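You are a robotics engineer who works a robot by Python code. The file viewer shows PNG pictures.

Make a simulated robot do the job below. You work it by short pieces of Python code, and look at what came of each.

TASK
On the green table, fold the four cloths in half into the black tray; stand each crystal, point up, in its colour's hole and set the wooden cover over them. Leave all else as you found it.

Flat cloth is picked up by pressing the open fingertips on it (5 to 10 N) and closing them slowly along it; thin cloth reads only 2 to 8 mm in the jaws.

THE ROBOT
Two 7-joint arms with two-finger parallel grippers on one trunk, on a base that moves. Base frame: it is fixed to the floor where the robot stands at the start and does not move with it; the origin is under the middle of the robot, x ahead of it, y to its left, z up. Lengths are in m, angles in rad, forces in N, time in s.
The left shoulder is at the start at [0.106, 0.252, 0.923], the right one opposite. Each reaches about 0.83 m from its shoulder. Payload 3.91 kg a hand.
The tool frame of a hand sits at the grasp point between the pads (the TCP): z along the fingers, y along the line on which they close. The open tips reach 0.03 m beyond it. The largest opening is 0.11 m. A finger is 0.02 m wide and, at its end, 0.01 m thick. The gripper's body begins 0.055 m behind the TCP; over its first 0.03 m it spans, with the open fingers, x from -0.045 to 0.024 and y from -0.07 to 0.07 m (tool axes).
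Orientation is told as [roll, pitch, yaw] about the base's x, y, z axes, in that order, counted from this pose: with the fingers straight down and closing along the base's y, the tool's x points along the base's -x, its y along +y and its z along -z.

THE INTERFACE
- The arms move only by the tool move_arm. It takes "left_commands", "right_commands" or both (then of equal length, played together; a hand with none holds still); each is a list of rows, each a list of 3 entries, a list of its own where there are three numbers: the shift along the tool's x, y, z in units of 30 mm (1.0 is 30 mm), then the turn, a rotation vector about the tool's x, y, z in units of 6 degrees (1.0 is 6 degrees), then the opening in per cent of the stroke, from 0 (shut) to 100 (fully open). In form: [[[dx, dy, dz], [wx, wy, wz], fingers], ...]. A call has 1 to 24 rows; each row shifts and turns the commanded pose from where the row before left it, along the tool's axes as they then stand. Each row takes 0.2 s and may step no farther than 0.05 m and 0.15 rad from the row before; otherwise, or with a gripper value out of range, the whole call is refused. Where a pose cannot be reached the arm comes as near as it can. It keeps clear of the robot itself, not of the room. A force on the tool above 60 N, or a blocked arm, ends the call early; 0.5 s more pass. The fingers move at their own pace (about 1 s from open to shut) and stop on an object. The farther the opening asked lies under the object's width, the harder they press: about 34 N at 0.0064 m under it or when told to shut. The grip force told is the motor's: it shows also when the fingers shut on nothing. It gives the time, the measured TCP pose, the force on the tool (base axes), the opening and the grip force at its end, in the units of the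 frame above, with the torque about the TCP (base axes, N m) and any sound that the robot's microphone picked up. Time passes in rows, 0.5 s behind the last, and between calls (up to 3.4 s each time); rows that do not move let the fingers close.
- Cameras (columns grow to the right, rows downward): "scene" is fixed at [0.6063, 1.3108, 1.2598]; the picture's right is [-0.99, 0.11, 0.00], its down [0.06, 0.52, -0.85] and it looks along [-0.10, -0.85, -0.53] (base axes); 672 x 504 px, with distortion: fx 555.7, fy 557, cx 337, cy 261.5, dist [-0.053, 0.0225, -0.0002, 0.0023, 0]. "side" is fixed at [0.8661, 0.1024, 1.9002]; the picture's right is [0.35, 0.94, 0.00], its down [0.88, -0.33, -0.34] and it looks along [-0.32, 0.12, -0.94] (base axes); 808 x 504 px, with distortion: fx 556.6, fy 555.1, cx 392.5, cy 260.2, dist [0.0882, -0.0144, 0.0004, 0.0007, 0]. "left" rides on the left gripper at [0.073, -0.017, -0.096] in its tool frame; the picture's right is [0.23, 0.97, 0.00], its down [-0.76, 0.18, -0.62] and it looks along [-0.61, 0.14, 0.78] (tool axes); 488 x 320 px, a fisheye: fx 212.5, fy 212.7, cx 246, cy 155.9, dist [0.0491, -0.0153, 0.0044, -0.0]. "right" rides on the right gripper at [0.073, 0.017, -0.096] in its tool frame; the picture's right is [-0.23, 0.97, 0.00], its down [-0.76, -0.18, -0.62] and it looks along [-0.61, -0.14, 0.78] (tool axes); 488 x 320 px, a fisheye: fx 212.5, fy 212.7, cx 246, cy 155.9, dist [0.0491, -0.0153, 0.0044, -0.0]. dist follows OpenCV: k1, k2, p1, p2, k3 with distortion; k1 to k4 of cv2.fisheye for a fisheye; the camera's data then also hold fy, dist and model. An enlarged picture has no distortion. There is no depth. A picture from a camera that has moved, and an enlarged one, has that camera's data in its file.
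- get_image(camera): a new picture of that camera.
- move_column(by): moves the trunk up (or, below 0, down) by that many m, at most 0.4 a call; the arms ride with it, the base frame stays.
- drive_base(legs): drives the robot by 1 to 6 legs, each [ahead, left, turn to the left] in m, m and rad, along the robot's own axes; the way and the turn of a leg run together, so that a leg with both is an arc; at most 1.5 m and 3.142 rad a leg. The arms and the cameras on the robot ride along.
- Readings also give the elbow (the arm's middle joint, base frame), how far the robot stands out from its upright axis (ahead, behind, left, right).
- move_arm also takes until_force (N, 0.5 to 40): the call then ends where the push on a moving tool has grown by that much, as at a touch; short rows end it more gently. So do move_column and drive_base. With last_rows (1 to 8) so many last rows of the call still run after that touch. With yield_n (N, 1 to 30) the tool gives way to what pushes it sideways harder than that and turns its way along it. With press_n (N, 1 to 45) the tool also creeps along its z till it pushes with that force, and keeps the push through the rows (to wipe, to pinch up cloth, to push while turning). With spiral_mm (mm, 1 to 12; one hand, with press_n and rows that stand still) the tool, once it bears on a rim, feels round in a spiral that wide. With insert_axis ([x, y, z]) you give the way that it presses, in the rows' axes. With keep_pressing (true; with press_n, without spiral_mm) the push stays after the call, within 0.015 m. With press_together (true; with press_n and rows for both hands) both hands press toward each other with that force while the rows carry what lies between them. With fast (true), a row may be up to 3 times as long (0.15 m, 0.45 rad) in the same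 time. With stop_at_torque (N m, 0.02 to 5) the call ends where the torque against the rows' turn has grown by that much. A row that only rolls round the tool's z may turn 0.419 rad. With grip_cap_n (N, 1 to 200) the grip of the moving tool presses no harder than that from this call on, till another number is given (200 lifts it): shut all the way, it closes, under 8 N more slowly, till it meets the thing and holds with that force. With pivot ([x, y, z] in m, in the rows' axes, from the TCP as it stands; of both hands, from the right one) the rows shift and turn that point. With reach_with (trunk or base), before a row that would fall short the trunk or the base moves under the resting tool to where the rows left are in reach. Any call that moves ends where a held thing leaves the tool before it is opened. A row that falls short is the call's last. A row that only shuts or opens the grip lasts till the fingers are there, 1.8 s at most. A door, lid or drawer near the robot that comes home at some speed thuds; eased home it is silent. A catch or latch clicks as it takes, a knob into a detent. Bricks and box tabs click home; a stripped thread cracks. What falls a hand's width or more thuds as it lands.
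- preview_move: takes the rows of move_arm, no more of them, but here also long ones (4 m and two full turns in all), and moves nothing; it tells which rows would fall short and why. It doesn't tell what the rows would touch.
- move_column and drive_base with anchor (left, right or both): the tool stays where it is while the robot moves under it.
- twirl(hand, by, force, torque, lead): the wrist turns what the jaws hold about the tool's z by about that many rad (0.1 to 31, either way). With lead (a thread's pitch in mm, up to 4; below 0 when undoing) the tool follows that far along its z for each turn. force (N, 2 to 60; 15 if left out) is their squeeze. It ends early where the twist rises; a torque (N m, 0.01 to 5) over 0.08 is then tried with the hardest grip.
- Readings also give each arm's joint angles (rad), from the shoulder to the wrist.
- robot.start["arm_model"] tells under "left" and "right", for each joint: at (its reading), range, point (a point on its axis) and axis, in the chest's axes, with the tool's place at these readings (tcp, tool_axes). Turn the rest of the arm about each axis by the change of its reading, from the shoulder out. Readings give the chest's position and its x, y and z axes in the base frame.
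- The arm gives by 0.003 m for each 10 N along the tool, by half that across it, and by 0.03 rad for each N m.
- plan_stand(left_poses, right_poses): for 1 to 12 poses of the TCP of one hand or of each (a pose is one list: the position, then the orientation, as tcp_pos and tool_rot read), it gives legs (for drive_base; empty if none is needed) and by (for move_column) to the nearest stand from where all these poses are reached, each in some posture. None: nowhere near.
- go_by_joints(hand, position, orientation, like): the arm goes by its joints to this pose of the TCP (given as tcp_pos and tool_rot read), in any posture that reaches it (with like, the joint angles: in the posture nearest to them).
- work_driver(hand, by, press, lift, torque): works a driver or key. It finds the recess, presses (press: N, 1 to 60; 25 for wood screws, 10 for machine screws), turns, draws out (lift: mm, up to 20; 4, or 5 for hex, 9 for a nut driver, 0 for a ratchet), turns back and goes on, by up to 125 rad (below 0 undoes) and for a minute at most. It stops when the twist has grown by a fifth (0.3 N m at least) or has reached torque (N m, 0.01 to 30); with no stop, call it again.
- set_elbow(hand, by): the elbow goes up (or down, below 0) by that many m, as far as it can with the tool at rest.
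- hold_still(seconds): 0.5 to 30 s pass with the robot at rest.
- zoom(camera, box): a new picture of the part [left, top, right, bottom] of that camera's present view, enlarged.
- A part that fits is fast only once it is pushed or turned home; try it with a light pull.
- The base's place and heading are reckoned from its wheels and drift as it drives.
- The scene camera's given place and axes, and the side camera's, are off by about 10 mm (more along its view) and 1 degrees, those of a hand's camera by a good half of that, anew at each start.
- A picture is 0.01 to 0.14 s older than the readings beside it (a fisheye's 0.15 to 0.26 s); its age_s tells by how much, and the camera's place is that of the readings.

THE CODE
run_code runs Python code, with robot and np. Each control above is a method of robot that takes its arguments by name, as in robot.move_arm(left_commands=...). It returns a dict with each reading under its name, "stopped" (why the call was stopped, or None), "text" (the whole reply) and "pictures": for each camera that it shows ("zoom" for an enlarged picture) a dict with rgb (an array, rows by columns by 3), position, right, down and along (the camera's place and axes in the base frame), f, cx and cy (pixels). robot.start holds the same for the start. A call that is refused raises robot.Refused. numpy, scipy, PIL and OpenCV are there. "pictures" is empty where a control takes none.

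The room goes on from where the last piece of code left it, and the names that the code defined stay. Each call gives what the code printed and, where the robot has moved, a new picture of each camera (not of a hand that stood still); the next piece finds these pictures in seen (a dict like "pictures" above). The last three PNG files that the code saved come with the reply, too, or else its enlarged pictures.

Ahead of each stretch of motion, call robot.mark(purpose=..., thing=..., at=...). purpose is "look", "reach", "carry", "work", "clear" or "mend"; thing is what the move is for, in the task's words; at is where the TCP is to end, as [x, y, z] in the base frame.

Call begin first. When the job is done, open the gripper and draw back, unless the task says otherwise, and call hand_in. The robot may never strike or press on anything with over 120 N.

Request:
begin()

```text
The code runs in /workdir/runs/start0.
time: 0.0
left_tcp_pos: [0.3406, 0.5174, 0.9491]
left_tool_rot: [-0.004, 0.007, 0.004]
left_force: [0.0, 0.0, 0.0]
left_torque: [0.0, 0.0, 0.0]
left_grip_width: 0.11
left_grip_force: 0.2
left_joint angles: [1.265, 2.126, -0.288, 1.923, 2.133, -1.717, 0.159]
left_elbow: [0.039, 0.5387, 1.0802]
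right_tcp_pos: [0.3715, -0.3188, 0.962]
right_tool_rot: [-0.002, -0.009, 0.0]
right_force: [0.0, 0.0, 0.0]
right_torque: [0.0, 0.0, 0.0]
right_grip_width: 0.11
right_grip_force: 0.0
right_joint angles: [0.684, 2.183, 0.527, 2.159, -0.801, 1.581, -2.374]
right_elbow: [0.134, -0.5159, 1.126]
trunk travel left (down, up): [-0.184, 0.331]
robot x, y, heading: [-0.0022, 0.0002, -0.0]
stands out: [0.44, 0.32, 0.61, 0.6]
chest position: [0.0906, 0.0, 0.9361]
chest axes: [[0.7668, 0.0, -0.6419], [0.0, 1.0, 0.0], [0.6419, 0.0, 0.7668]]
at 0 s; pictures: scene, right, left, side
```

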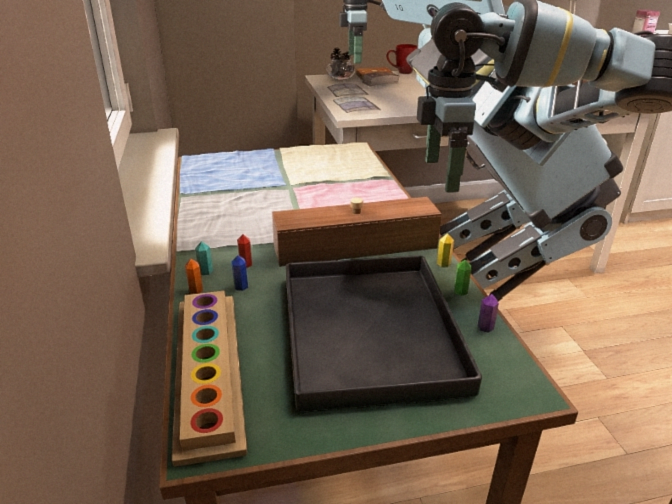

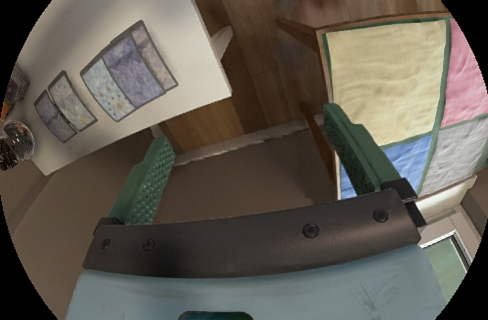

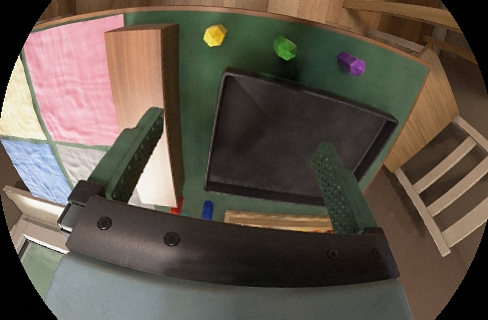

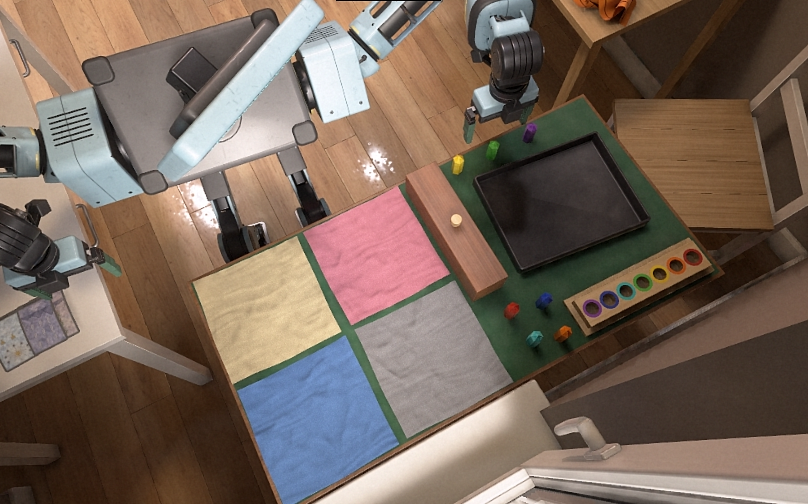

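```python
import numpy as np, cv2, json
from PIL import Image
S=robot.start
print(S.keys())
for k,p in S['pictures'].items():
    print(k,{a:(b if a!='rgb' else b.shape) for a,b in p.items()})
print(json.dumps(S['arm_model'],default=lambda x:np.array(x).tolist()))
z1=robot.zoom(camera='side',box=[380,80,740,400])
z2=robot.zoom(camera='scene',box=[140,180,600,500])
z3=robot.zoom(camera='side',box=[170,160,540,504])
print(z1['text'])
for z in (z1,z2,z3):
    print({a:(b if a!='rgb' else b.shape) for a,b in z['pictures']['zoom'].items()})
```

```text
dict_keys(['stopped', 'text', 'time', 'left_tcp_pos', 'left_tool_rot', 'left_force', 'left_torque', 'left_grip_width', 'left_grip_force', 'left_joint angles', 'left_elbow', 'right_tcp_pos', 'right_tool_rot', 'right_force', 'right_torque', 'right_grip_width', 'right_grip_force', 'right_joint angles', 'right_elbow', 'trunk travel left (down, up)', 'robot x, y, heading', 'stands out', 'chest position', 'chest axes', 'pictures', 'arm_model'])
scene {'position': array([0.6063, 1.3108, 1.2598]), 'right': array([-0.9937,  0.1118,  0.    ]), 'down': array([ 0.0587,  0.5219, -0.851 ]), 'along': array([-0.0951, -0.8457, -0.5252]), 'f': 555.7, 'cx': 337.0, 'cy': 261.5, 'fy': 557.0, 'dist': array([-0.053 ,  0.0225, -0.0002,  0.0023,  0.    ]), 'model': 'radial', 'age_s': 0.041, 'rgb': (504, 672, 3)}
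right {'position': array([ 0.2971, -0.303 ,  1.0577]), 'right': array([ 2.278e-01,  9.737e-01, -5.000e-04]), 'down': array([ 0.7564, -0.1766,  0.6299]), 'along': array([ 0.6132, -0.1439, -0.7767]), 'f': 212.5, 'cx': 246.0, 'cy': 155.9, 'fy': 212.7, 'dist': array([ 0.0491, -0.0153,  0.0044, -0.    ]), 'model': 'fisheye', 'age_s': 0.179, 'rgb': (320, 488, 3)}
left {'position': array([0.269 , 0.5006, 1.0453]), 'right': array([-0.2298,  0.9733, -0.0017]), 'down': array([0.7649, 0.1817, 0.6179]), 'along': array([ 0.6017,  0.1406, -0.7862]), 'f': 212.5, 'cx': 246.0, 'cy': 155.9, 'fy': 212.7, 'dist': array([ 0.0491, -0.0153,  0.0044, -0.    ]), 'model': 'fisheye', 'age_s': 0.223, 'rgb': (320, 488, 3)}
side {'position': array([0.8661, 0.1024, 1.9002]), 'right': array([0.3472, 0.9378, 0.    ]), 'down': array([ 0.8812, -0.3263, -0.3421]), 'along': array([-0.3208,  0.1188, -0.9397]), 'f': 556.6, 'cx': 392.5, 'cy': 260.2, 'fy': 555.1, 'dist': array([ 0.0882, -0.0144,  0.0004,  0.0007,  0.    ]), 'model': 'radial', 'age_s': 0.055, 'rgb': (504, 808, 3)}
{"left": {"at": [1.26589, 2.12599, -0.28868, 1.92335, 2.13314, -1.71688, 0.15813], "range": [[-1.15192, 2.96706], [-0.40143, 2.56563], [-2.56563, 2.56563], [0.03491, 2.51327], [-2.86234, 2.86234], [-2.00713, 2.00713], [-3.00197, 3.00197]], "point": [[0.02, 0.182, 0.0], [0.02, 0.252, 0.0], [-0.0302, 0.3368, 0.0158], [-0.1318, 0.5393, 0.0779], [-0.0757, 0.5498, 0.1634], [0.0623, 0.5179, 0.317], [0.0973, 0.5177, 0.2746]], "axis": [[0.0, -1.0, 0.0], [0.3002, 0.0, 0.9539], [0.5028, -0.8498, -0.1583], [0.6916, 0.5053, -0.5161], [-0.6603, 0.1526, -0.7353], [-0.121, -0.988, -0.0964], [-0.6371, 0.0028, 0.7707]], "slides": [false, false, false, false, false, false, false], "tcp": [0.1833, 0.5174, 0.1706], "tool_axes": [[-0.7707, -0.0029, -0.6371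], [-0.0004, 1.0, -0.004], [0.6371, -0.0028, -0.7707]]}, "right": {"at": [0.68487, 2.18271, 0.52674, 2.15845, -0.80198, 1.58162, -2.37382], "range": [[-1.15192, 2.96706], [-0.40143, 2.56563], [-2.56563, 2.56563], [0.03491, 2.51327], [-2.86234, 2.86234], [-2.00713, 2.00713], [-3.00197, 3.00197]], "point": [[0.02, -0.182, 0.0], [0.02, -0.252, 0.0], [-0.0163, -0.3337, 0.0444], [-0.0886, -0.5158, 0.174], [-0.0376, -0.4632, 0.2461], [0.0756, -0.3182, 0.3451], [0.1112, -0.3183, 0.3032]], "axis": [[0.0, -1.0, 0.0], [-0.7745, 0.0, -0.6326], [-0.3633, -0.8186, 0.4449], [-0.837, 0.4965, 0.2301], [0.542, 0.6941, 0.4738], [-0.5277, 0.7199, -0.451], [0.6481, -0.002, -0.7615]], "slides": [false, false, false, false, false, false, false], "tcp": [0.1987, -0.3186, 0.2004], "tool_axes": [[-0.7615, 0.0005, -0.6481], [0.0017, 1.0, -0.0012], [0.6481, -0.002, -0.7615]]}}
1.59 times; it has an f, cx and cy of its own
{'position': array([0.8661, 0.1024, 1.9002]), 'right': array([0.3472, 0.9378, 0.    ]), 'down': array([ 0.8812, -0.3263, -0.3421]), 'along': array([-0.3208,  0.1188, -0.9397]), 'f': 885.2, 'cx': 157.9, 'cy': 284.8, 'age_s': 0.055, 'rgb': (507, 808, 3)}
{'position': array([0.6063, 1.3108, 1.2598]), 'right': array([-0.9937,  0.1118,  0.    ]), 'down': array([ 0.0587,  0.5219, -0.851 ]), 'along': array([-0.0951, -0.8457, -0.5252]), 'f': 798.8, 'cx': 288.4, 'cy': 137.8, 'age_s': 0.041, 'rgb': (506, 672, 3)}
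{'position': array([0.8661, 0.1024, 1.9002]), 'right': array([0.3472, 0.9378, 0.    ]), 'down': array([ 0.8812, -0.3263, -0.3421]), 'along': array([-0.3208,  0.1188, -0.9397]), 'f': 827.9, 'cx': 458.3, 'cy': 148.8, 'age_s': 0.055, 'rgb': (507, 808, 3)}
at 0 s; pictures: 002_zoom.png, 003_zoom.png, 004_zoom.png
```

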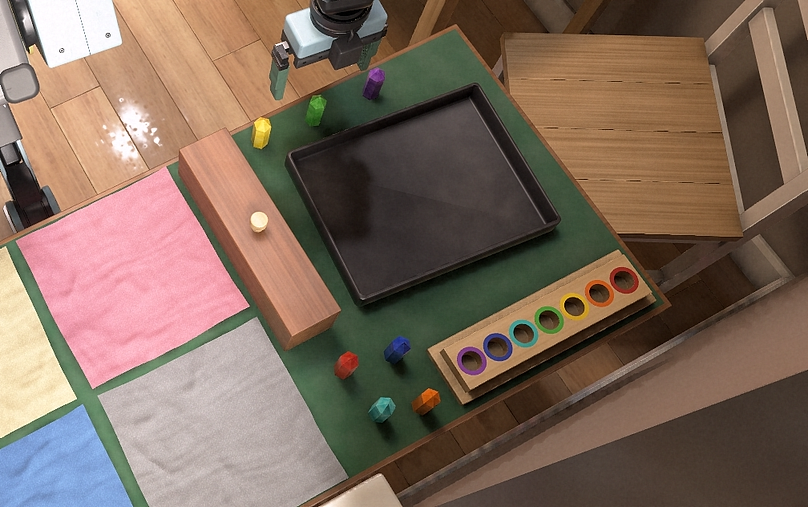

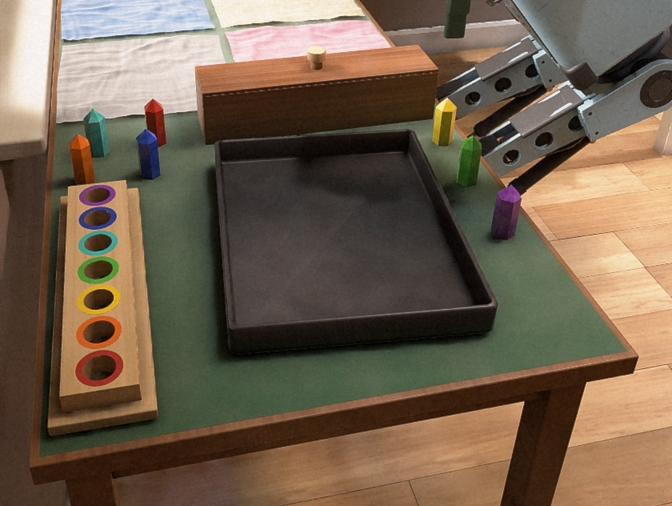

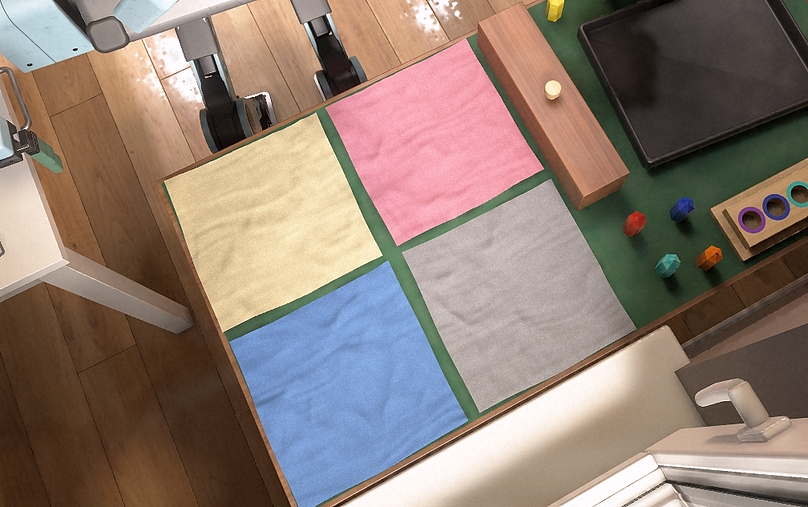

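```python
from scipy.spatial.transform import Rotation as Rot
from scipy.optimize import least_squares
np.set_printoptions(precision=4,suppress=True,linewidth=160)
def camR(c): return np.array([c['right'],c['down'],c['along']],float)
def Kof(c): return np.array([[c['f'],0,c['cx']],[0,c.get('fy',c['f']),c['cy']],[0,0,1.]])
def undist(c,uv):
    uv=np.array(uv,float).reshape(-1,1,2); K=Kof(c); m=c.get('model')
    if m=='fisheye': n=cv2.fisheye.undistortPoints(uv,K,np.array(c['dist'],float))
    elif m=='radial': n=cv2.undistortPoints(uv,K,np.array(c['dist'],float))
    else: n=cv2.undistortPoints(uv,K,None)
    return n.reshape(-1,2)
def ray(c,uv):
    n=undist(c,uv)[0]; d=camR(c).T@np.array([n[0],n[1],1.]); return np.array(c['position'],float),d/np.linalg.norm(d)
def onz(c,uv,z):
    o,d=ray(c,uv); return o+d*(z-o[2])/d[2]
def proj(c,P):
    P=np.array(P,float).reshape(-1,3); Q=(P-c['position'])@camR(c).T; K=Kof(c); m=c.get('model')
    if m=='fisheye': uv,_=cv2.fisheye.projectPoints(Q.reshape(-1,1,3),np.zeros(3),np.zeros(3),K,np.array(c['dist'],float))
    else: uv,_=cv2.projectPoints(Q,np.zeros(3),np.zeros(3),K,np.array(c['dist'],float) if m=='radial' else None)
    return uv.reshape(-1,2)
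def tri(obs):
    A=np.zeros((3,3));b=np.zeros(3);rs=[ray(c,uv) for c,uv in obs]
    for o,d in rs:
        M=np.eye(3)-np.outer(d,d);A+=M;b+=M@o
    P=np.linalg.solve(A,b)
    return P,[float(np.linalg.norm(np.cross(P-o,d))) for o,d in rs]
def Z(cam,box):
    return robot.zoom(camera=cam,box=box)['pictures']['zoom']
def save(c,name,scale=1):
    a=c['rgb'] if isinstance(c,dict) else c
    if scale!=1: a=cv2.resize(a,None,fx=scale,fy=scale,interpolation=cv2.INTER_CUBIC)
    Image.fromarray(a).save(name)
P0=S['pictures']
zA=Z('side',[550,230,730,345]); zB=Z('scene',[150,270,300,480]); zC=Z('scene',[170,220,270,305])
for z in (zA,zB,zC): print(z['f'],z['cx'],z['cy'],z['rgb'].shape)
```

```text
2466.0 -667.5 133.2 (507, 808, 3)
1320.5 605.7 -20.3 (506, 672, 3)
3290.6 1032.6 246.6 (506, 672, 3)
at 0 s; pictures: 005_zoom.png, 006_zoom.png, 007_zoom.png
```

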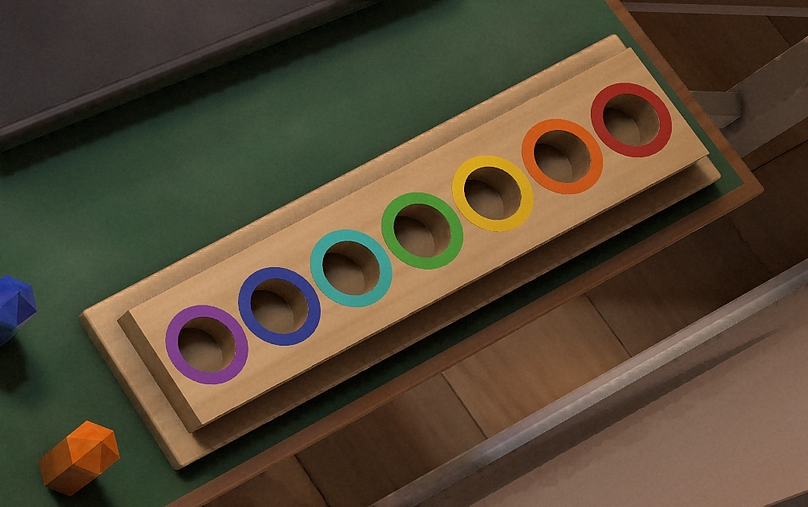

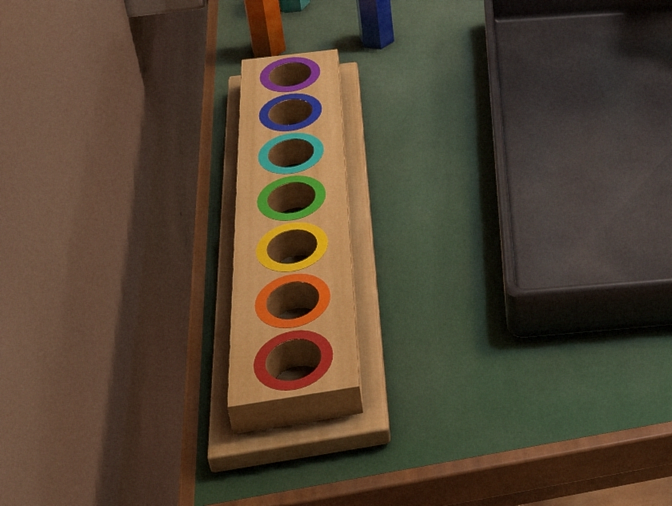

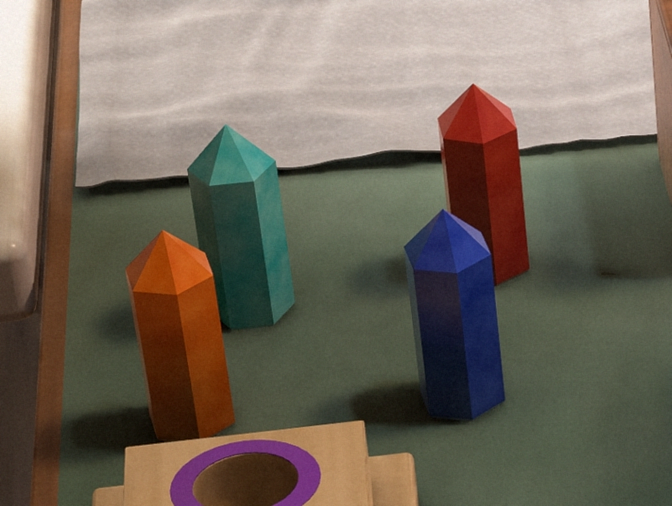

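```python
zD=Z('side',[490,280,590,360]); zE=Z('side',[440,110,550,185]); zF=Z('scene',[420,225,520,340])
for z in (zD,zE,zF): print(z['f'],z['cx'],z['cy'],z['rgb'].shape)
```

```text
3530.1 -522.7 -124.6 (507, 808, 3)
3767.2 -283.9 1012.5 (507, 808, 3)
2436.4 -248.9 160.2 (506, 672, 3)
at 0 s; pictures: 008_zoom.png, 009_zoom.png, 010_zoom.png
```

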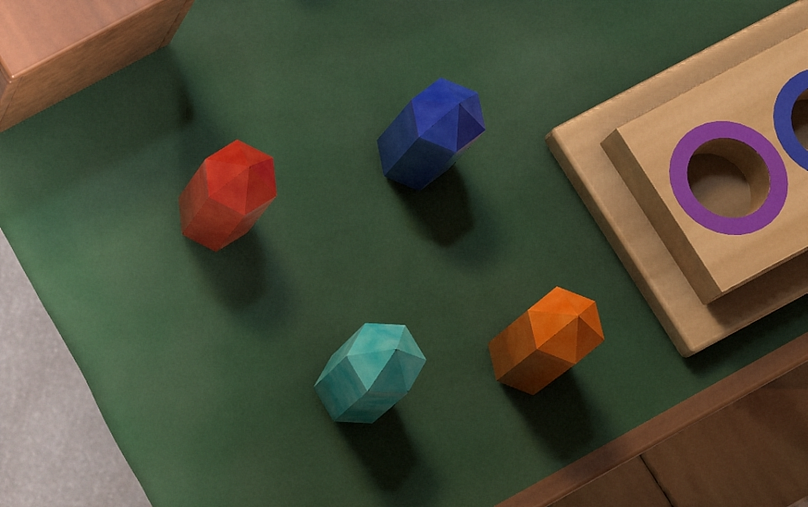

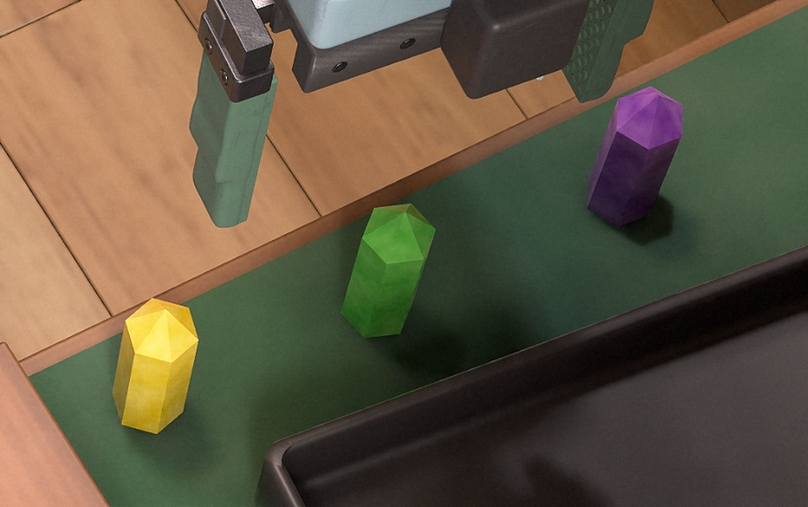

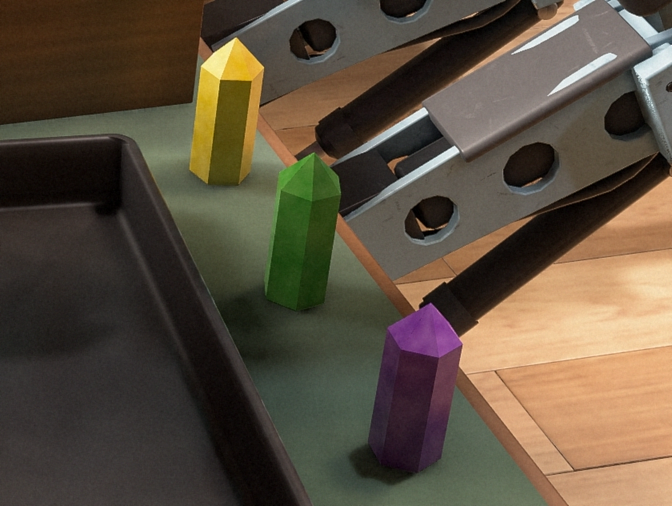

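```python
zG=Z('side',[390,150,530,315]); zH=Z('scene',[260,180,460,285]); zI=Z('side',[460,120,670,285])
for z in (zG,zH,zI): print(z['f'],z['cx'],z['cy'],z['rgb'].shape)
```

```text
1708.7 197.9 337.9 (507, 808, 3)
1863.0 258.8 350.1 (506, 672, 3)
1714.6 -117.7 430.0 (507, 808, 3)
at 0 s; pictures: 011_zoom.png, 012_zoom.png, 013_zoom.png
```

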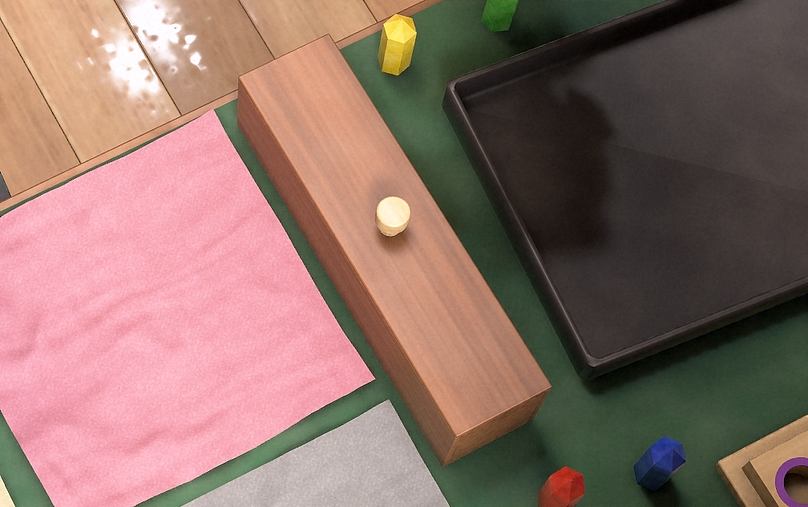

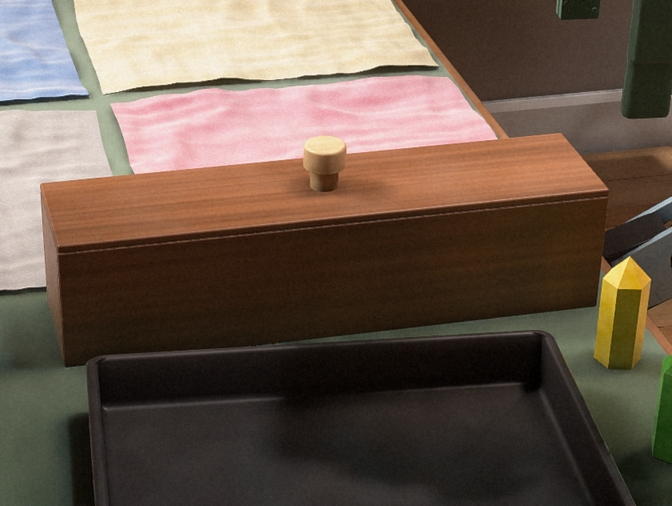

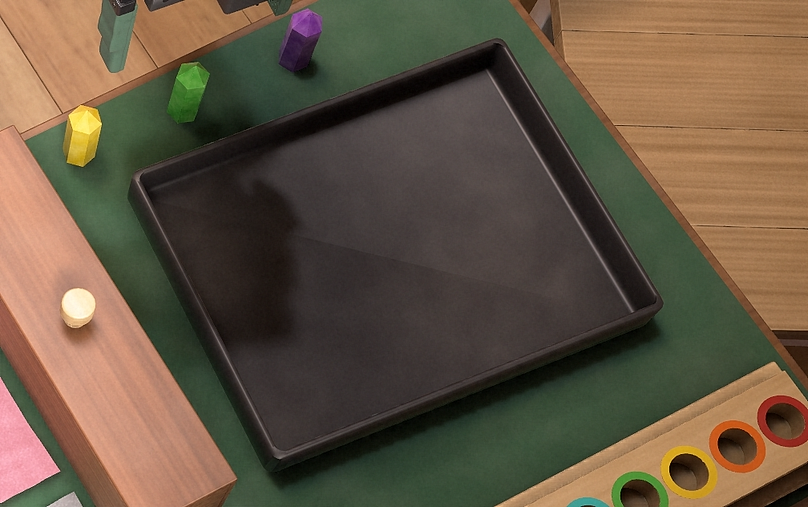

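```python
sd,sc=P0['side'],P0['scene']
Z1=z1['pictures']['zoom'];Z2=z2['pictures']['zoom'];Z3=z3['pictures']['zoom']
F={
'c_red':[(zD,(250,168)),(zC,(473,84))],'c_blue':[(zD,(461,104)),(zC,(443,209))],'c_teal':[(zD,(397,347)),(zC,(226,124))],'c_orange':[(zD,(578,317)),(zC,(162,230))],
'c_yellow':[(zE,(162,312)),(zF,(236,38))],'c_green':[(zE,(405,213)),(zF,(314,153))],'c_purple':[(zE,(658,99)),(zF,(431,304))],
'h_purple':[(zA,(206.5,344)),(zB,(290,74))],'h_blue':[(zA,(279,306)),(zB,(290.5,112))],'h_teal':[(zA,(351,268)),(zB,(291,153.5))],'h_green':[(zA,(422,230.5)),(zB,(291.5,198))],
'h_yellow':[(zA,(492,193.5)),(zB,(292,246.5))],'h_orange':[(zA,(562,156.5)),(zB,(292.7,300))],'h_red':[(zA,(631.5,120)),(zB,(293,359))],
'cov_n-':[(zG,(239,75)),(zH,(561,134))],'cov_n+':[(zG,(329,35)),(zH,(608,191))],'cov_f+':[(zG,(551,387)),(zH,(58,248))],'cov_f-':[(zG,(456,435)),(zH,(41,184))],
'knob':[(zG,(393.5,213)),(zH,(325,143))],
'blk_n-':[(zA,(130,310)),(zB,(338,50))],'blk_f-':[(zA,(203,425)),(zB,(242,59))],'blk_f+':[(zA,(709,154)),(zB,(228,406))],'blk_n+':[(zA,(631,48)),(zB,(359,387))],
'base_n-':[(zA,(81,314)),(zB,(357,63))],'base_f-':[(zA,(180,467)),(zB,(229,76))],'base_f+':[(zA,(720,175)),(zB,(208,458))],'base_n+':[(zA,(616,35)),(zB,(389,429))],
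'tab_n+':[(Z1,(457,25)),(Z2,(638,355))],'tab_f+':[(zA,(764,188)),(Z2,(30,469))],'tab_n-':[(Z3,(161,180)),(sc,(368,142))],
'tray_n-':[(zI,(133,176)),(zH,(546,331))],'tray_f-':[(zI,(275,457)),(zH,(90,358))],'tray_n+':[(zI,(501,39)),(Z2,(496,305))],'tray_f+':[(zI,(661,303)),(Z2,(228,331))],
'pink_f-':[(Z3,(398,246)),(zH,(111,103))],'pink_n-':[(Z3,(326,108)),(zH,(449,77))],'yel_n+':[(Z3,(317,113)),(zH,(438,66))],
}
for k,o in F.items():
    P,e=tri(o); print(k,P,np.round(e,4))
```

```text
c_red [0.6723 0.4434 0.7899] [0.0032 0.0032]
c_blue [0.6774 0.5168 0.7911] [0.0039 0.0039]
c_teal [0.7423 0.4625 0.7912] [0.003 0.003]
c_orange [0.7538 0.5209 0.7916] [0.0032 0.0032]
c_yellow [0.3084 0.4708 0.7854] [0.006 0.006]
c_green [0.3037 0.5623 0.7867] [0.0073 0.0073]
c_purple [0.2935 0.6618 0.7869] [0.0081 0.0081]
h_purple [0.7266 0.6004 0.7621] [0.0044 0.0044]
h_blue [0.7223 0.6415 0.7625] [0.0047 0.0047]
h_teal [0.7178 0.6828 0.7629] [0.0052 0.0052]
h_green [0.7134 0.7238 0.7636] [0.0056 0.0056]
h_yellow [0.7091 0.7646 0.7645] [0.006 0.006]
h_orange [0.7046 0.8056 0.7655] [0.0064 0.0064]
h_red [0.7003 0.8466 0.7667] [0.0068 0.0068]
cov_n- [0.3141 0.3401 0.7959] [0.0051 0.0051]
cov_n+ [0.306  0.4139 0.7953] [0.0054 0.0054]
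cov_f+ [0.6107 0.4544 0.7985] [0.0041 0.0041]
cov_f- [0.6191 0.3804 0.7989] [0.0036 0.0036]
knob [0.4636 0.3964 0.8236] [0.0038 0.0038]
blk_n- [0.6983 0.5742 0.7606] [0.004 0.004]
blk_f- [0.7603 0.5805 0.7623] [0.0033 0.0033]
blk_f+ [0.7284 0.8728 0.7672] [0.0062 0.0062]
blk_n+ [0.6674 0.8664 0.7657] [0.0073 0.0073]
base_n- [0.6886 0.5597 0.7392] [0.004 0.004]
base_f- [0.7729 0.5695 0.7418] [0.0034 0.0034]
base_f+ [0.738  0.8854 0.7479] [0.0069 0.0069]
base_n+ [0.6548 0.8761 0.7459] [0.0071 0.0071]
tab_n+ [0.23   0.8432 0.7239] [0.0101 0.0101]
tab_f+ [0.7497 0.9115 0.7347] [0.0066 0.0066]
tab_n- [ 0.3529 -0.1827  0.7216] [0.0029 0.0029]
tray_n- [0.3569 0.4932 0.7557] [0.0059 0.0059]
tray_f- [0.5967 0.4994 0.7585] [0.0052 0.0052]
tray_n+ [0.3524 0.8034 0.7595] [0.0101 0.0101]
tray_f+ [0.5922 0.8114 0.7614] [0.0104 0.0104]
pink_f- [0.5754 0.117  0.7269] [0.0002 0.0002]
pink_n- [0.3296 0.0832 0.7202] [0.0002 0.0002]
yel_n+ [0.3344 0.0678 0.7226] [0.0006 0.0006]
at 0 s; pictures: none, as the robot has not moved
```

```python
zJ=Z('side',[60,0,420,300]); zK=Z('scene',[380,60,672,330]); zL=Z('scene',[165,130,420,265])
```

```text
at 0 s; pictures: 014_zoom.png, 015_zoom.png, 016_zoom.png
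```

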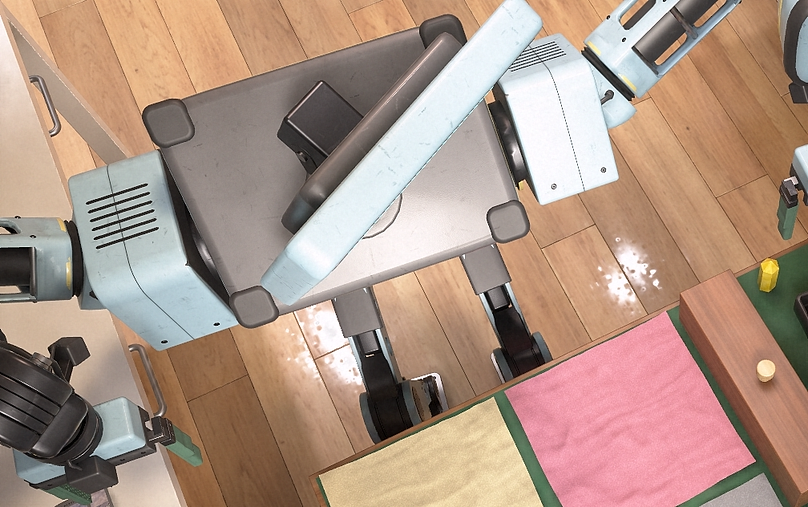

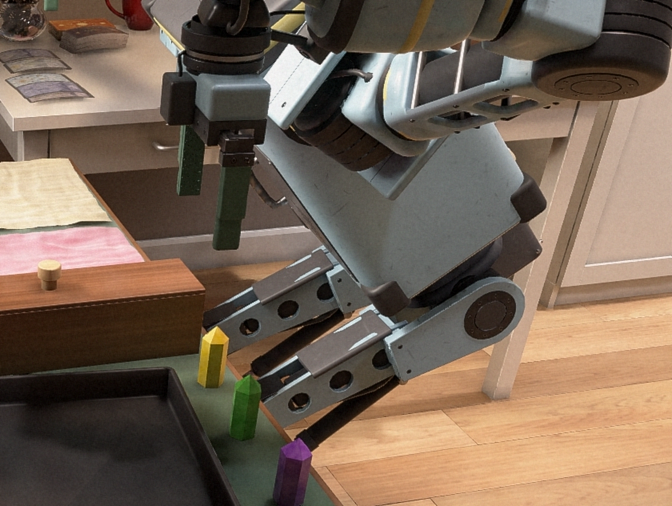

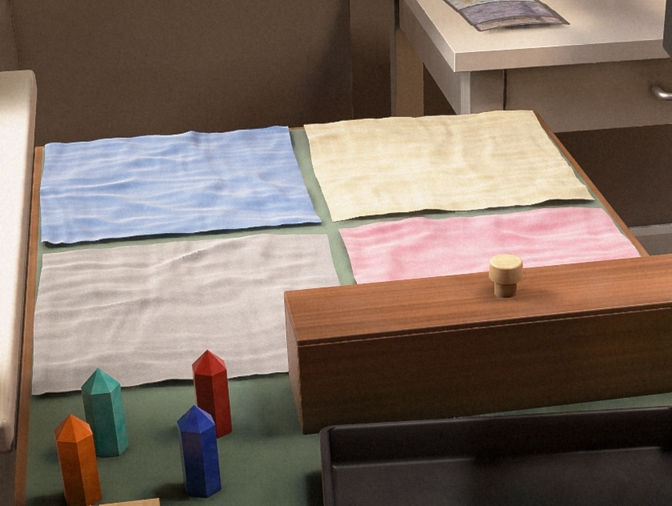

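```python
lA=Z('left',[190,10,380,100]); lB=Z('left',[90,10,260,130]); rA=Z('right',[305,5,488,200])
for z in (lA,lB,rA): print({a:(b if a!='rgb' else b.shape) for a,b in z.items()})
```

```text
{'position': array([0.269 , 0.5006, 1.0453]), 'right': array([-0.2298,  0.9733, -0.0017]), 'down': array([0.7649, 0.1817, 0.6179]), 'along': array([ 0.6017,  0.1406, -0.7862]), 'f': 416.4, 'cx': 130.7, 'cy': 494.5, 'age_s': 0.223, 'rgb': (488, 488, 3)}
{'position': array([0.269 , 0.5006, 1.0453]), 'right': array([-0.2298,  0.9733, -0.0017]), 'down': array([0.7649, 0.1817, 0.6179]), 'along': array([ 0.6017,  0.1406, -0.7862]), 'f': 427.3, 'cx': 454.9, 'cy': 482.6, 'age_s': 0.223, 'rgb': (488, 488, 3)}
{'position': array([ 0.2971, -0.303 ,  1.0577]), 'right': array([ 0.2278,  0.9737, -0.0005]), 'down': array([ 0.7564, -0.1766,  0.6299]), 'along': array([ 0.6132, -0.1439, -0.7767]), 'f': 195.0, 'cx': 69.7, 'cy': 417.9, 'age_s': 0.179, 'rgb': (488, 488, 3)}
at 0 s; pictures: 017_zoom.png, 018_zoom.png, 019_zoom.png
```

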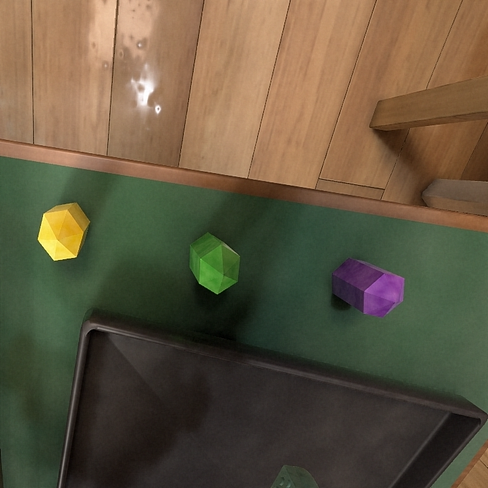

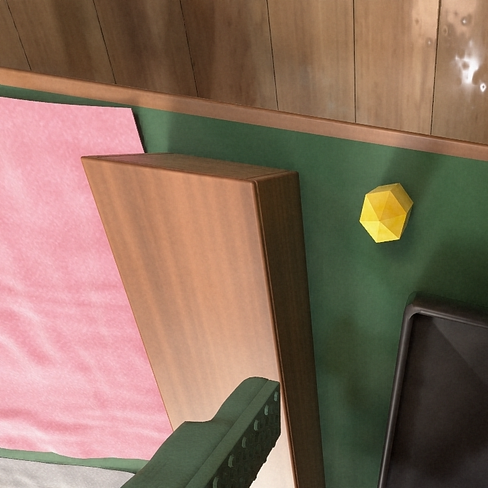

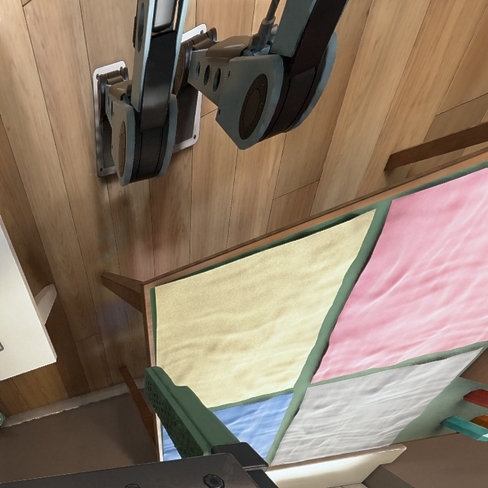

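```python
zY=Z('side',[185,228,350,392]); zP=Z('side',[295,178,458,333]); zGr=Z('side',[345,273,520,445]); zBl=Z('side',[228,328,410,504])
for z,n in ((zY,'y'),(zP,'p'),(zGr,'g'),(zBl,'b')): print(n,z['f'],z['cx'],z['cy'])
a=np.vstack([np.hstack([zY['rgb'],zP['rgb']]),np.hstack([zBl['rgb'],zGr['rgb']])]); save(a,'cl.png')
```

```text
y 1722.2 786.9 99.8
p 1816.6 455.9 268.6
g 1651.8 286.1 -37.9
b 1629.4 617.2 -197.4
at 0 s; pictures: cl.png
```

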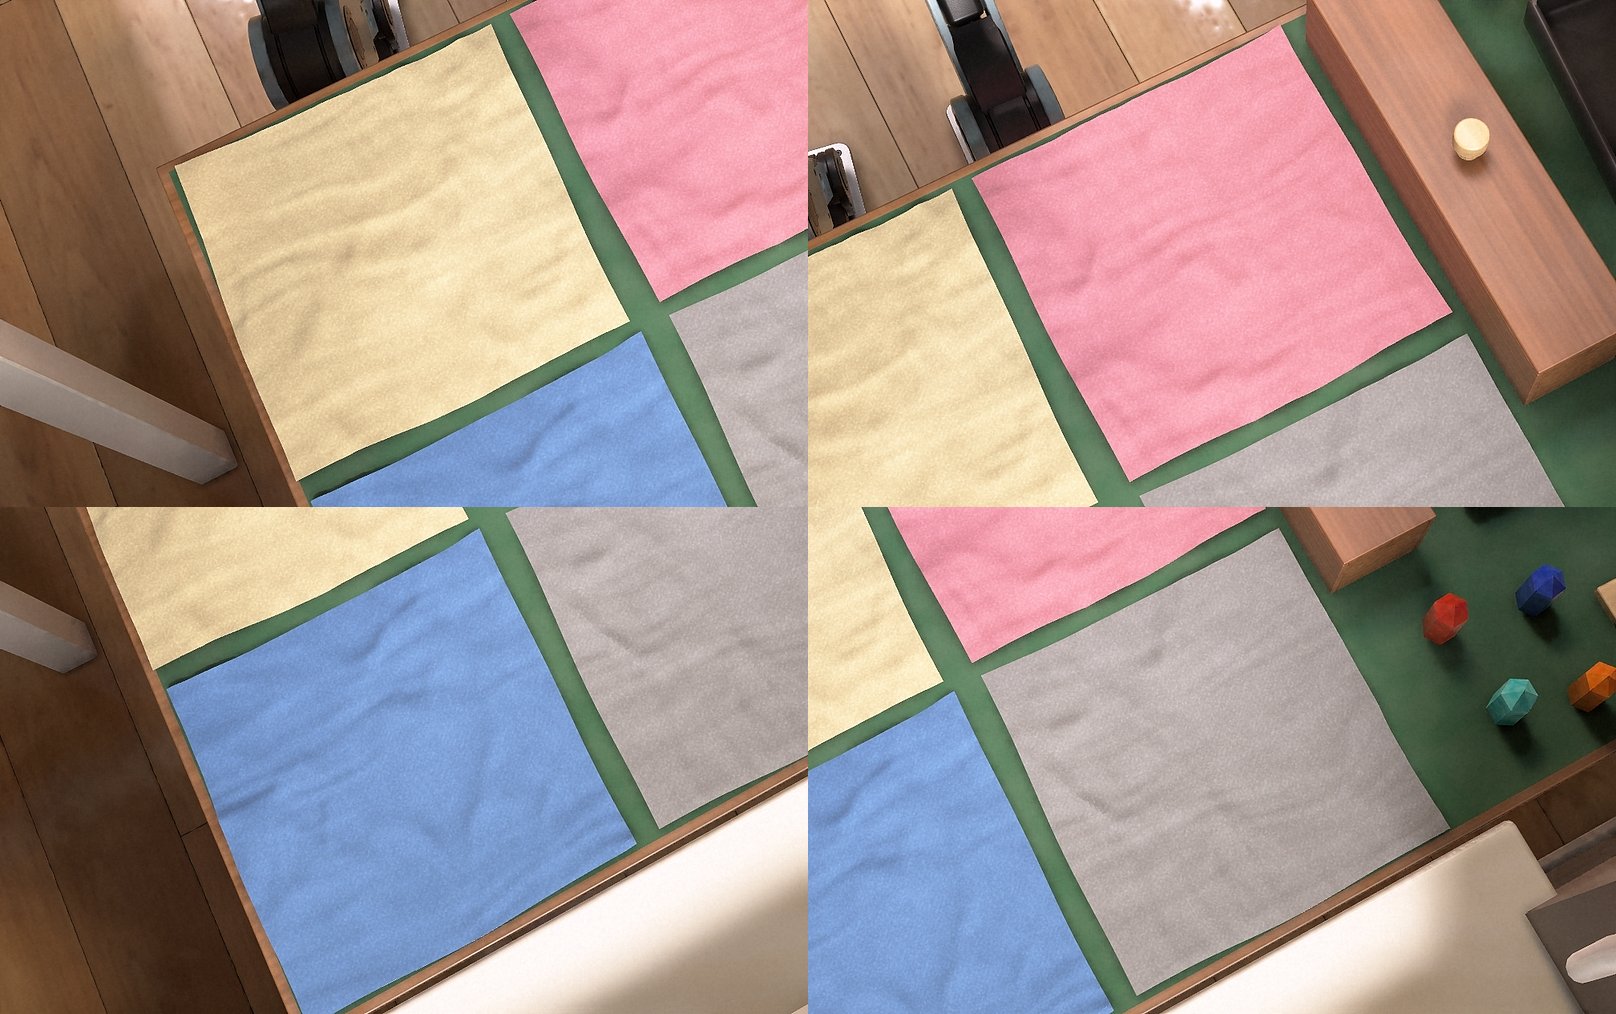

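```python
for c,n in [(sd,'side'),(Z1,'side'),(Z3,'side'),(zA,'side'),(zD,'side'),(zE,'side'),(zG,'side'),(zI,'side'),(zJ,'side'),(zY,'side'),(zP,'side'),(zGr,'side'),(zBl,'side'),
            (sc,'scene'),(Z2,'scene'),(zB,'scene'),(zC,'scene'),(zF,'scene'),(zH,'scene'),(zK,'scene'),(zL,'scene'),(lA,'left'),(lB,'left'),(rA,'right')]: c['name']=n
F['c_yellow']+=[(lA,(57,235)),(lB,(381,215))];F['c_green']+=[(lA,(216,270))];F['c_purple']+=[(lA,(387,301))]
F['cov_n-']+=[(lB,(81,157))];F['cov_n+']+=[(lB,(256,180))]
F['tab_n-']=[(zY,(158,168)),(rA,(143,286))]
F['yel_n-']=[(zY,(175,165)),(zL,(532,110)),(rA,(155,288))]
F['yel_n+']=[(zY,(491,23)),(zL,(595,199)),(rA,(376,209))]
F['yel_f+']=[(zY,(629,321)),(zL,(332,221)),(rA,(292,387))]
F['yel_f-']=[(zY,(298,481)),(zL,(304,124))]
F['pink_n-']=[(zP,(164,179)),(zL,(601,208)),(rA,(391,200))]
F['pink_n+']=[(zP,(473,26)),(lB,(131,108))]
F['pink_f-']=[(zP,(322,482)),(zL,(339,229)),(rA,(310,383))]
F['pink_f+']=[(zP,(645,312))]
F['blue_n-']=[(zBl,(167,181)),(zL,(288,126))]
F['blue_n+']=[(zBl,(480,21)),(zL,(321,222))]
F['blue_f+']=[(zBl,(636,337)),(zL,(42,243))]
F['blue_f-']=[(zL,(45,143))]
F['grey_n-']=[(zGr,(173,168)),(zL,(327,234))]
F['grey_n+']=[(zGr,(471,21))]
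F['grey_f+']=[(zGr,(642,321)),(zL,(33,394))]
F['grey_f-']=[(zGr,(327,488)),(zL,(43,254))]
names=list(F); cams=['side','scene','left','right']
def corr(c,x):
    d=dict(c); R=Rot.from_rotvec(x[3:6]).as_matrix(); d['position']=np.array(c['position'])+x[:3]
    for k in('right','down','along'): d[k]=R@np.array(c[k])
    return d
grp=lambda k:('cl' if k.split('_')[0] in('yel','pink','blue','grey') else ('h' if k.startswith(('h_','blk')) else k.split('_')[0]))
G=sorted(set(map(grp,names)))
X0=[]
for k in names:
    X0.append(tri(F[k])[0] if len(F[k])>1 else onz(F[k][0][0],F[k][0][1],0.725))
X0=np.array(X0)
ND={k:[undist(c,uv)[0] for c,uv in F[k]] for k in names}
def res(x):
    cx=x[:24].reshape(4,6);Pp=x[24:24+3*len(names)].reshape(-1,3);gz=dict(zip(G,x[24+3*len(names):]));r=[]
    for i,n in enumerate(cams):
        s=(0.008,0.012) if i<2 else (0.005,0.008)
        r+=list(cx[i,:3]/s[0])+list(cx[i,3:]/s[1])
    Rs=[Rot.from_rotvec(cx[i,3:]).as_matrix() for i in range(4)]
    for k,P in zip(names,Pp):
        loose=3 if k.startswith(('tray','base','knob')) else 1.3
        for (c,uv),n in zip(F[k],ND[k]):
            i=cams.index(c['name']);Q=camR(c)@Rs[i].T@(P-c['position']-cx[i,:3])
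            r+=list((Q[:2]/Q[2]-n)*c['f']/loose)
        r.append((P[2]-gz[grp(k)])/(0.002 if grp(k) in('cl','tray','base') else 0.0005))
    return np.array(r)
x0=np.r_[np.zeros(24),X0.ravel(),[np.mean([X0[i,2] for i,k in enumerate(names) if grp(k)==g]) for g in G]]
sol=least_squares(res,x0,loss='soft_l1',x_scale=0.01)
CX=dict(zip(cams,sol.x[:24].reshape(4,6)));PT=dict(zip(names,sol.x[24:24+3*len(names)].reshape(-1,3)))
print(sol.cost,len(sol.fun));print(CX);print(dict(zip(G,sol.x[24+3*len(names):])))
for k in names: print(k,PT[k],[np.round(proj(corr(c,CX[c['name']]),PT[k])[0]-uv,1).tolist() for c,uv in F[k]])
```

```text
27.455655130305693 290
{'side': array([ 0.0011, -0.005 ,  0.0034, -0.01  ,  0.0008, -0.0186]), 'scene': array([-0.0026,  0.0042,  0.0053, -0.0008,  0.0048,  0.0033]), 'left': array([ 0.0021, -0.0065, -0.0003,  0.0189, -0.0027,  0.0058]), 'right': array([-0.0015,  0.0076, -0.0032,  0.0001,  0.002 , -0.0002])}
{'base': np.float64(0.7338245637053028), 'c': np.float64(0.7862212590058929), 'cl': np.float64(0.725538803515651), 'cov': np.float64(0.7965894304991821), 'h': np.float64(0.7547843333841612), 'knob': np.float64(0.8234109671379248), 'tab': np.float64(0.7201020666640349), 'tray': np.float64(0.7544588094887814)}
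c_red [0.6748 0.4317 0.7862] [[-0.2, -0.3], [-0.4, 0.1]]
c_blue [0.6806 0.5052 0.7864] [[-0.4, -0.3], [-0.3, 0.4]]
c_teal [0.7459 0.4496 0.7864] [[0.2, 0.7], [0.7, 0.3]]
c_orange [0.758  0.5081 0.7861] [[0.0, -0.2], [-0.1, -0.1]]
c_yellow [0.3087 0.4666 0.7859] [[1.0, -0.8], [0.9, 0.3], [-1.4, -0.0], [-3.2, 1.3]]
c_green [0.3046 0.5578 0.7862] [[-1.0, 0.9], [0.8, -0.2], [4.0, 1.3]]
c_purple [0.2954 0.6585 0.7862] [[0.4, -0.3], [-1.1, -0.2], [0.2, -2.0]]
h_purple [0.7311 0.5882 0.7549] [[0.0, 0.2], [0.3, 0.2]]
h_blue [0.727  0.6296 0.7548] [[0.1, 0.1], [0.2, -0.0]]
h_teal [0.7229 0.6712 0.7547] [[0.2, 0.1], [0.1, -0.3]]
h_green [0.7189 0.7125 0.7547] [[0.2, 0.1], [0.2, -0.2]]
h_yellow [0.7148 0.7537 0.7548] [[0.1, 0.1], [0.2, -0.1]]
h_orange [0.7107 0.7952 0.7548] [[-0.0, 0.2], [0.2, 0.2]]
h_red [0.7067 0.8367 0.755 ] [[-0.2, 0.4], [0.3, 0.5]]
cov_n- [0.3148 0.334  0.7969] [[-0.4, 2.9], [-0.8, -0.2], [1.2, -1.7]]
cov_n+ [0.3062 0.4096 0.7965] [[0.7, -0.3], [0.5, 0.2], [-0.8, 0.3]]
cov_f+ [0.6128 0.444  0.7963] [[0.6, -0.1], [0.1, -1.1]]
cov_f- [0.6207 0.3694 0.7966] [[0.3, 0.8], [0.7, -0.1]]
knob [0.4641 0.3887 0.8234] [[-0.3, -0.9], [-0.7, 0.3]]
blk_n- [0.7022 0.5623 0.7547] [[-0.1, -0.6], [-0.9, -0.3]]
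blk_f- [0.7652 0.5677 0.7549] [[-0.4, -0.3], [-0.7, 0.5]]
blk_f+ [0.7356 0.8628 0.7548] [[-0.2, -0.4], [-0.5, -0.0]]
blk_n+ [0.6732 0.8573 0.7546] [[0.2, -0.3], [-0.1, -0.4]]
base_n- [0.6922 0.5478 0.7333] [[0.0, -0.6], [-0.8, -0.6]]
base_f- [0.7778 0.5564 0.7339] [[-0.1, 0.0], [-0.0, 0.2]]
base_f+ [0.7456 0.8756 0.7341] [[0.5, 1.0], [1.1, 0.1]]
base_n+ [0.6604 0.8674 0.734 ] [[-0.7, -0.7], [-0.9, 0.3]]
tab_n+ [0.2315 0.8408 0.7202] [[-1.1, -0.1], [-0.2, 0.8]]
tab_f+ [0.7577 0.9019 0.72  ] [[0.4, 0.1], [0.3, -0.5]]
tab_n- [ 0.3469 -0.1997  0.7201] [[-0.2, 0.2], [0.6, -0.2]]
tray_n- [0.3572 0.4872 0.7547] [[-0.3, -0.2], [-0.2, 0.4]]
tray_f- [0.5988 0.489  0.7544] [[0.5, 1.0], [0.8, -0.2]]
tray_n+ [0.3543 0.7997 0.7549] [[-0.3, 0.7], [0.6, 0.5]]
tray_f+ [0.5956 0.8028 0.7538] [[1.9, 1.6], [3.6, -2.1]]
pink_f- [0.5741 0.1047 0.7257] [[0.0, -0.5], [-0.6, -0.0], [-0.4, -0.2]]
pink_n- [0.3279 0.0755 0.7236] [[-0.0, -0.7], [0.0, -0.3], [0.1, 0.8]]
yel_n+ [0.3308 0.0602 0.7261] [[0.2, 0.4], [-0.0, -0.1], [-0.2, -0.6]]
yel_n- [ 0.3522 -0.1859  0.7265] [[0.0, 0.3], [0.4, 0.3], [-0.0, -0.1]]
yel_f+ [0.5788 0.08   0.7234] [[0.1, 0.3], [0.3, -0.6], [0.5, -0.1]]
yel_f- [ 0.6004 -0.1649  0.7265] [[-0.3, -0.5], [-0.9, 0.8]]
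pink_n+ [0.298  0.3208 0.7265] [[-0.7, -0.0], [0.4, 0.1]]
pink_f+ [0.544  0.3504 0.7255] [[-0.0, -0.0]]
blue_n- [ 0.6161 -0.16    0.7268] [[-0.1, 0.1], [0.1, 0.6]]
blue_n+ [0.5889 0.0861 0.7252] [[0.2, 0.3], [0.4, -0.2]]
blue_f+ [0.8353 0.1113 0.7263] [[-0.3, -0.3], [-0.5, 0.4]]
blue_f- [ 0.8643 -0.1393  0.7255] [[0.0, -0.0]]
grey_n- [0.5845 0.1077 0.7233] [[0.2, 0.0], [0.1, -0.8]]
grey_n+ [0.5616 0.3533 0.7255] [[-0.0, -0.0]]
grey_f+ [0.8078 0.3762 0.726 ] [[-0.5, -0.6], [-0.9, 0.3]]
grey_f- [0.8316 0.1292 0.7246] [[0.3, 0.2], [0.4, -0.4]]
at 0 s; pictures: none, as the robot has not moved
```

```python
R0=np.diag([-1.,1,-1])
def Rm(rpy): return Rot.from_euler('xyz',rpy).as_matrix()@R0
def rpy(R): return Rot.from_matrix(R@R0).as_euler('xyz')
def Rz(a): return Rot.from_euler('z',a).as_matrix()
ST=dict(S)
def pose(h,st=None):
    st=st or ST; return np.array(st[h+'_tcp_pos'],float),Rm(st[h+'_tool_rot'])
def torows(p0,Rr,seq):
    rows=[];p,R=np.array(p0,float),Rr
    for q,Q,g in seq:
        rows.append([list(map(float,R.T@(q-p)/0.03)),list(map(float,Rot.from_matrix(R.T@Q).as_rotvec()/np.radians(6))),float(g)]);p,R=np.array(q,float),Q
    return rows
def lin(p0,Ra,p1,Rb,g,n):
    rv=Rot.from_matrix(Ra.T@Rb).as_rotvec()
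    return [(p0+(np.array(p1)-p0)*t,Ra@Rot.from_rotvec(rv*t).as_matrix(),g) for t in np.arange(1,n+1)/n]
CL={}
for k in('yel','pink','blue','grey'):
    c={s:PT[k+'_'+s][:2] for s in('n-','n+','f+','f-')}
    a=(c['n-']+c['f-'])/2;b=(c['n+']+c['f+'])/2;u=(b-a)/np.linalg.norm(b-a)
    CL[k]=((a+b)/2,np.arctan2(-u[0],u[1]));print(k,CL[k][0],np.degrees(CL[k][1]),np.linalg.norm(b-a),np.linalg.norm(c['n-']-c['f-']),np.linalg.norm(c['n+']-c['f+']))
print('sill',tri([(corr(zGr,CX['side']),(703,315)),(corr(sc,CX['scene']),(168,264))]))
print('chest lower front L',onz(corr(zK,CX['scene']),(390,298),0.6))
for nm,o in {'knee':[(zJ,(520,355)),(zK,(265,420))]}.items(): print(nm,tri([(corr(c,CX[c['name']]),uv) for c,uv in o]))
def pv(L=None,Rr=None):
    kw={}
    if L: kw['left_commands']=torows(*pose('left'),L)
    if Rr: kw['right_commands']=torows(*pose('right'),Rr)
    return robot.preview_move(**kw)
c,th=CL['yel'];u=np.array([-np.sin(th),np.cos(th)])
for ry in(np.pi/2,-np.pi/2):
  for d in(0.08,0.095):
    L=lin(*pose('left'),np.r_[c+d*u,0.85],Rm([0,0,th-np.pi/2]),50,4);Rr=lin(*pose('right'),np.r_[c-d*u,0.85],Rm([0,0,th+ry]),50,4)
    L.append((np.r_[c+d*u,0.752],L[-1][1],50));Rr.append((np.r_[c-d*u,0.752],Rr[-1][1],50))
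    r=pv(L,Rr);print(ry,d,r['text'])
print(r.keys())
```

```text
yel [ 0.4655 -0.0527] 4.99733277685013 0.24641556179028623 0.24905321179937956 0.24880058070180172
pink [0.436  0.2129] 6.966112250251089 0.24730943563581645 0.24801528516663465 0.24778242503725487
blue [ 0.7261 -0.0255] 6.449682124253561 0.24995276105345826 0.2490322867305632 0.2476394508777583
grey [0.6964 0.2416] 5.406627231111686 0.24740114284433096 0.24801329927617854 0.2472581698990855
sill (array([0.8192, 0.4183, 0.7239]), [0.001012168914420948, 0.0010121689144210375])
chest lower front L [-0.0735  0.0805  0.6   ]
knee (array([0.1151, 0.1174, 0.4201]), [0.018579253518860014, 0.018579253518859997])
1.5707963267948966 0.08 left hand would fall short: row 4, 5 (row 4: joint 2 at its end (1 is at the shoulder); short by 0.085 m and 0.244 rad; another posture of the arm reaches the last pose; with reach_with the robot looks for a place from which the rows are in reach)
right hand would fall short: row 4, 5 (row 4: joint 6, 7 at its end (1 is at the shoulder); short by 0.051 m and 0.367 rad; another posture of the arm reaches the last pose; with reach_with the robot looks for a place from which the rows are in reach)
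1.5707963267948966 0.095 left hand would fall short: row 4, 5 (row 4: joint 2 at its end (1 is at the shoulder); short by 0.069 m and 0.209 rad; another posture of the arm reaches the last pose; with reach_with the robot looks for a place from which the rows are in reach)
right hand would fall short: row 4, 5 (row 4: joint 6, 7 at its end (1 is at the shoulder); short by 0.054 m and 0.401 rad; another posture of the arm reaches the last pose; with reach_with the robot looks for a place from which the rows are in reach)
-1.5707963267948966 0.08 left hand would fall short: row 4, 5 (row 4: joint 2 at its end (1 is at the shoulder); short by 0.085 m and 0.244 rad; another posture of the arm reaches the last pose; with reach_with the robot looks for a place from which the rows are in reach)
-1.5707963267948966 0.095 left hand would fall short: row 4, 5 (row 4: joint 2 at its end (1 is at the shoulder); short by 0.069 m and 0.209 rad; another posture of the arm reaches the last pose; with reach_with the robot looks for a place from which the rows are in reach)
dict_keys(['stopped', 'text', 'left hand would fall short', 'pictures'])
at 0 s; pictures: scene, side
```

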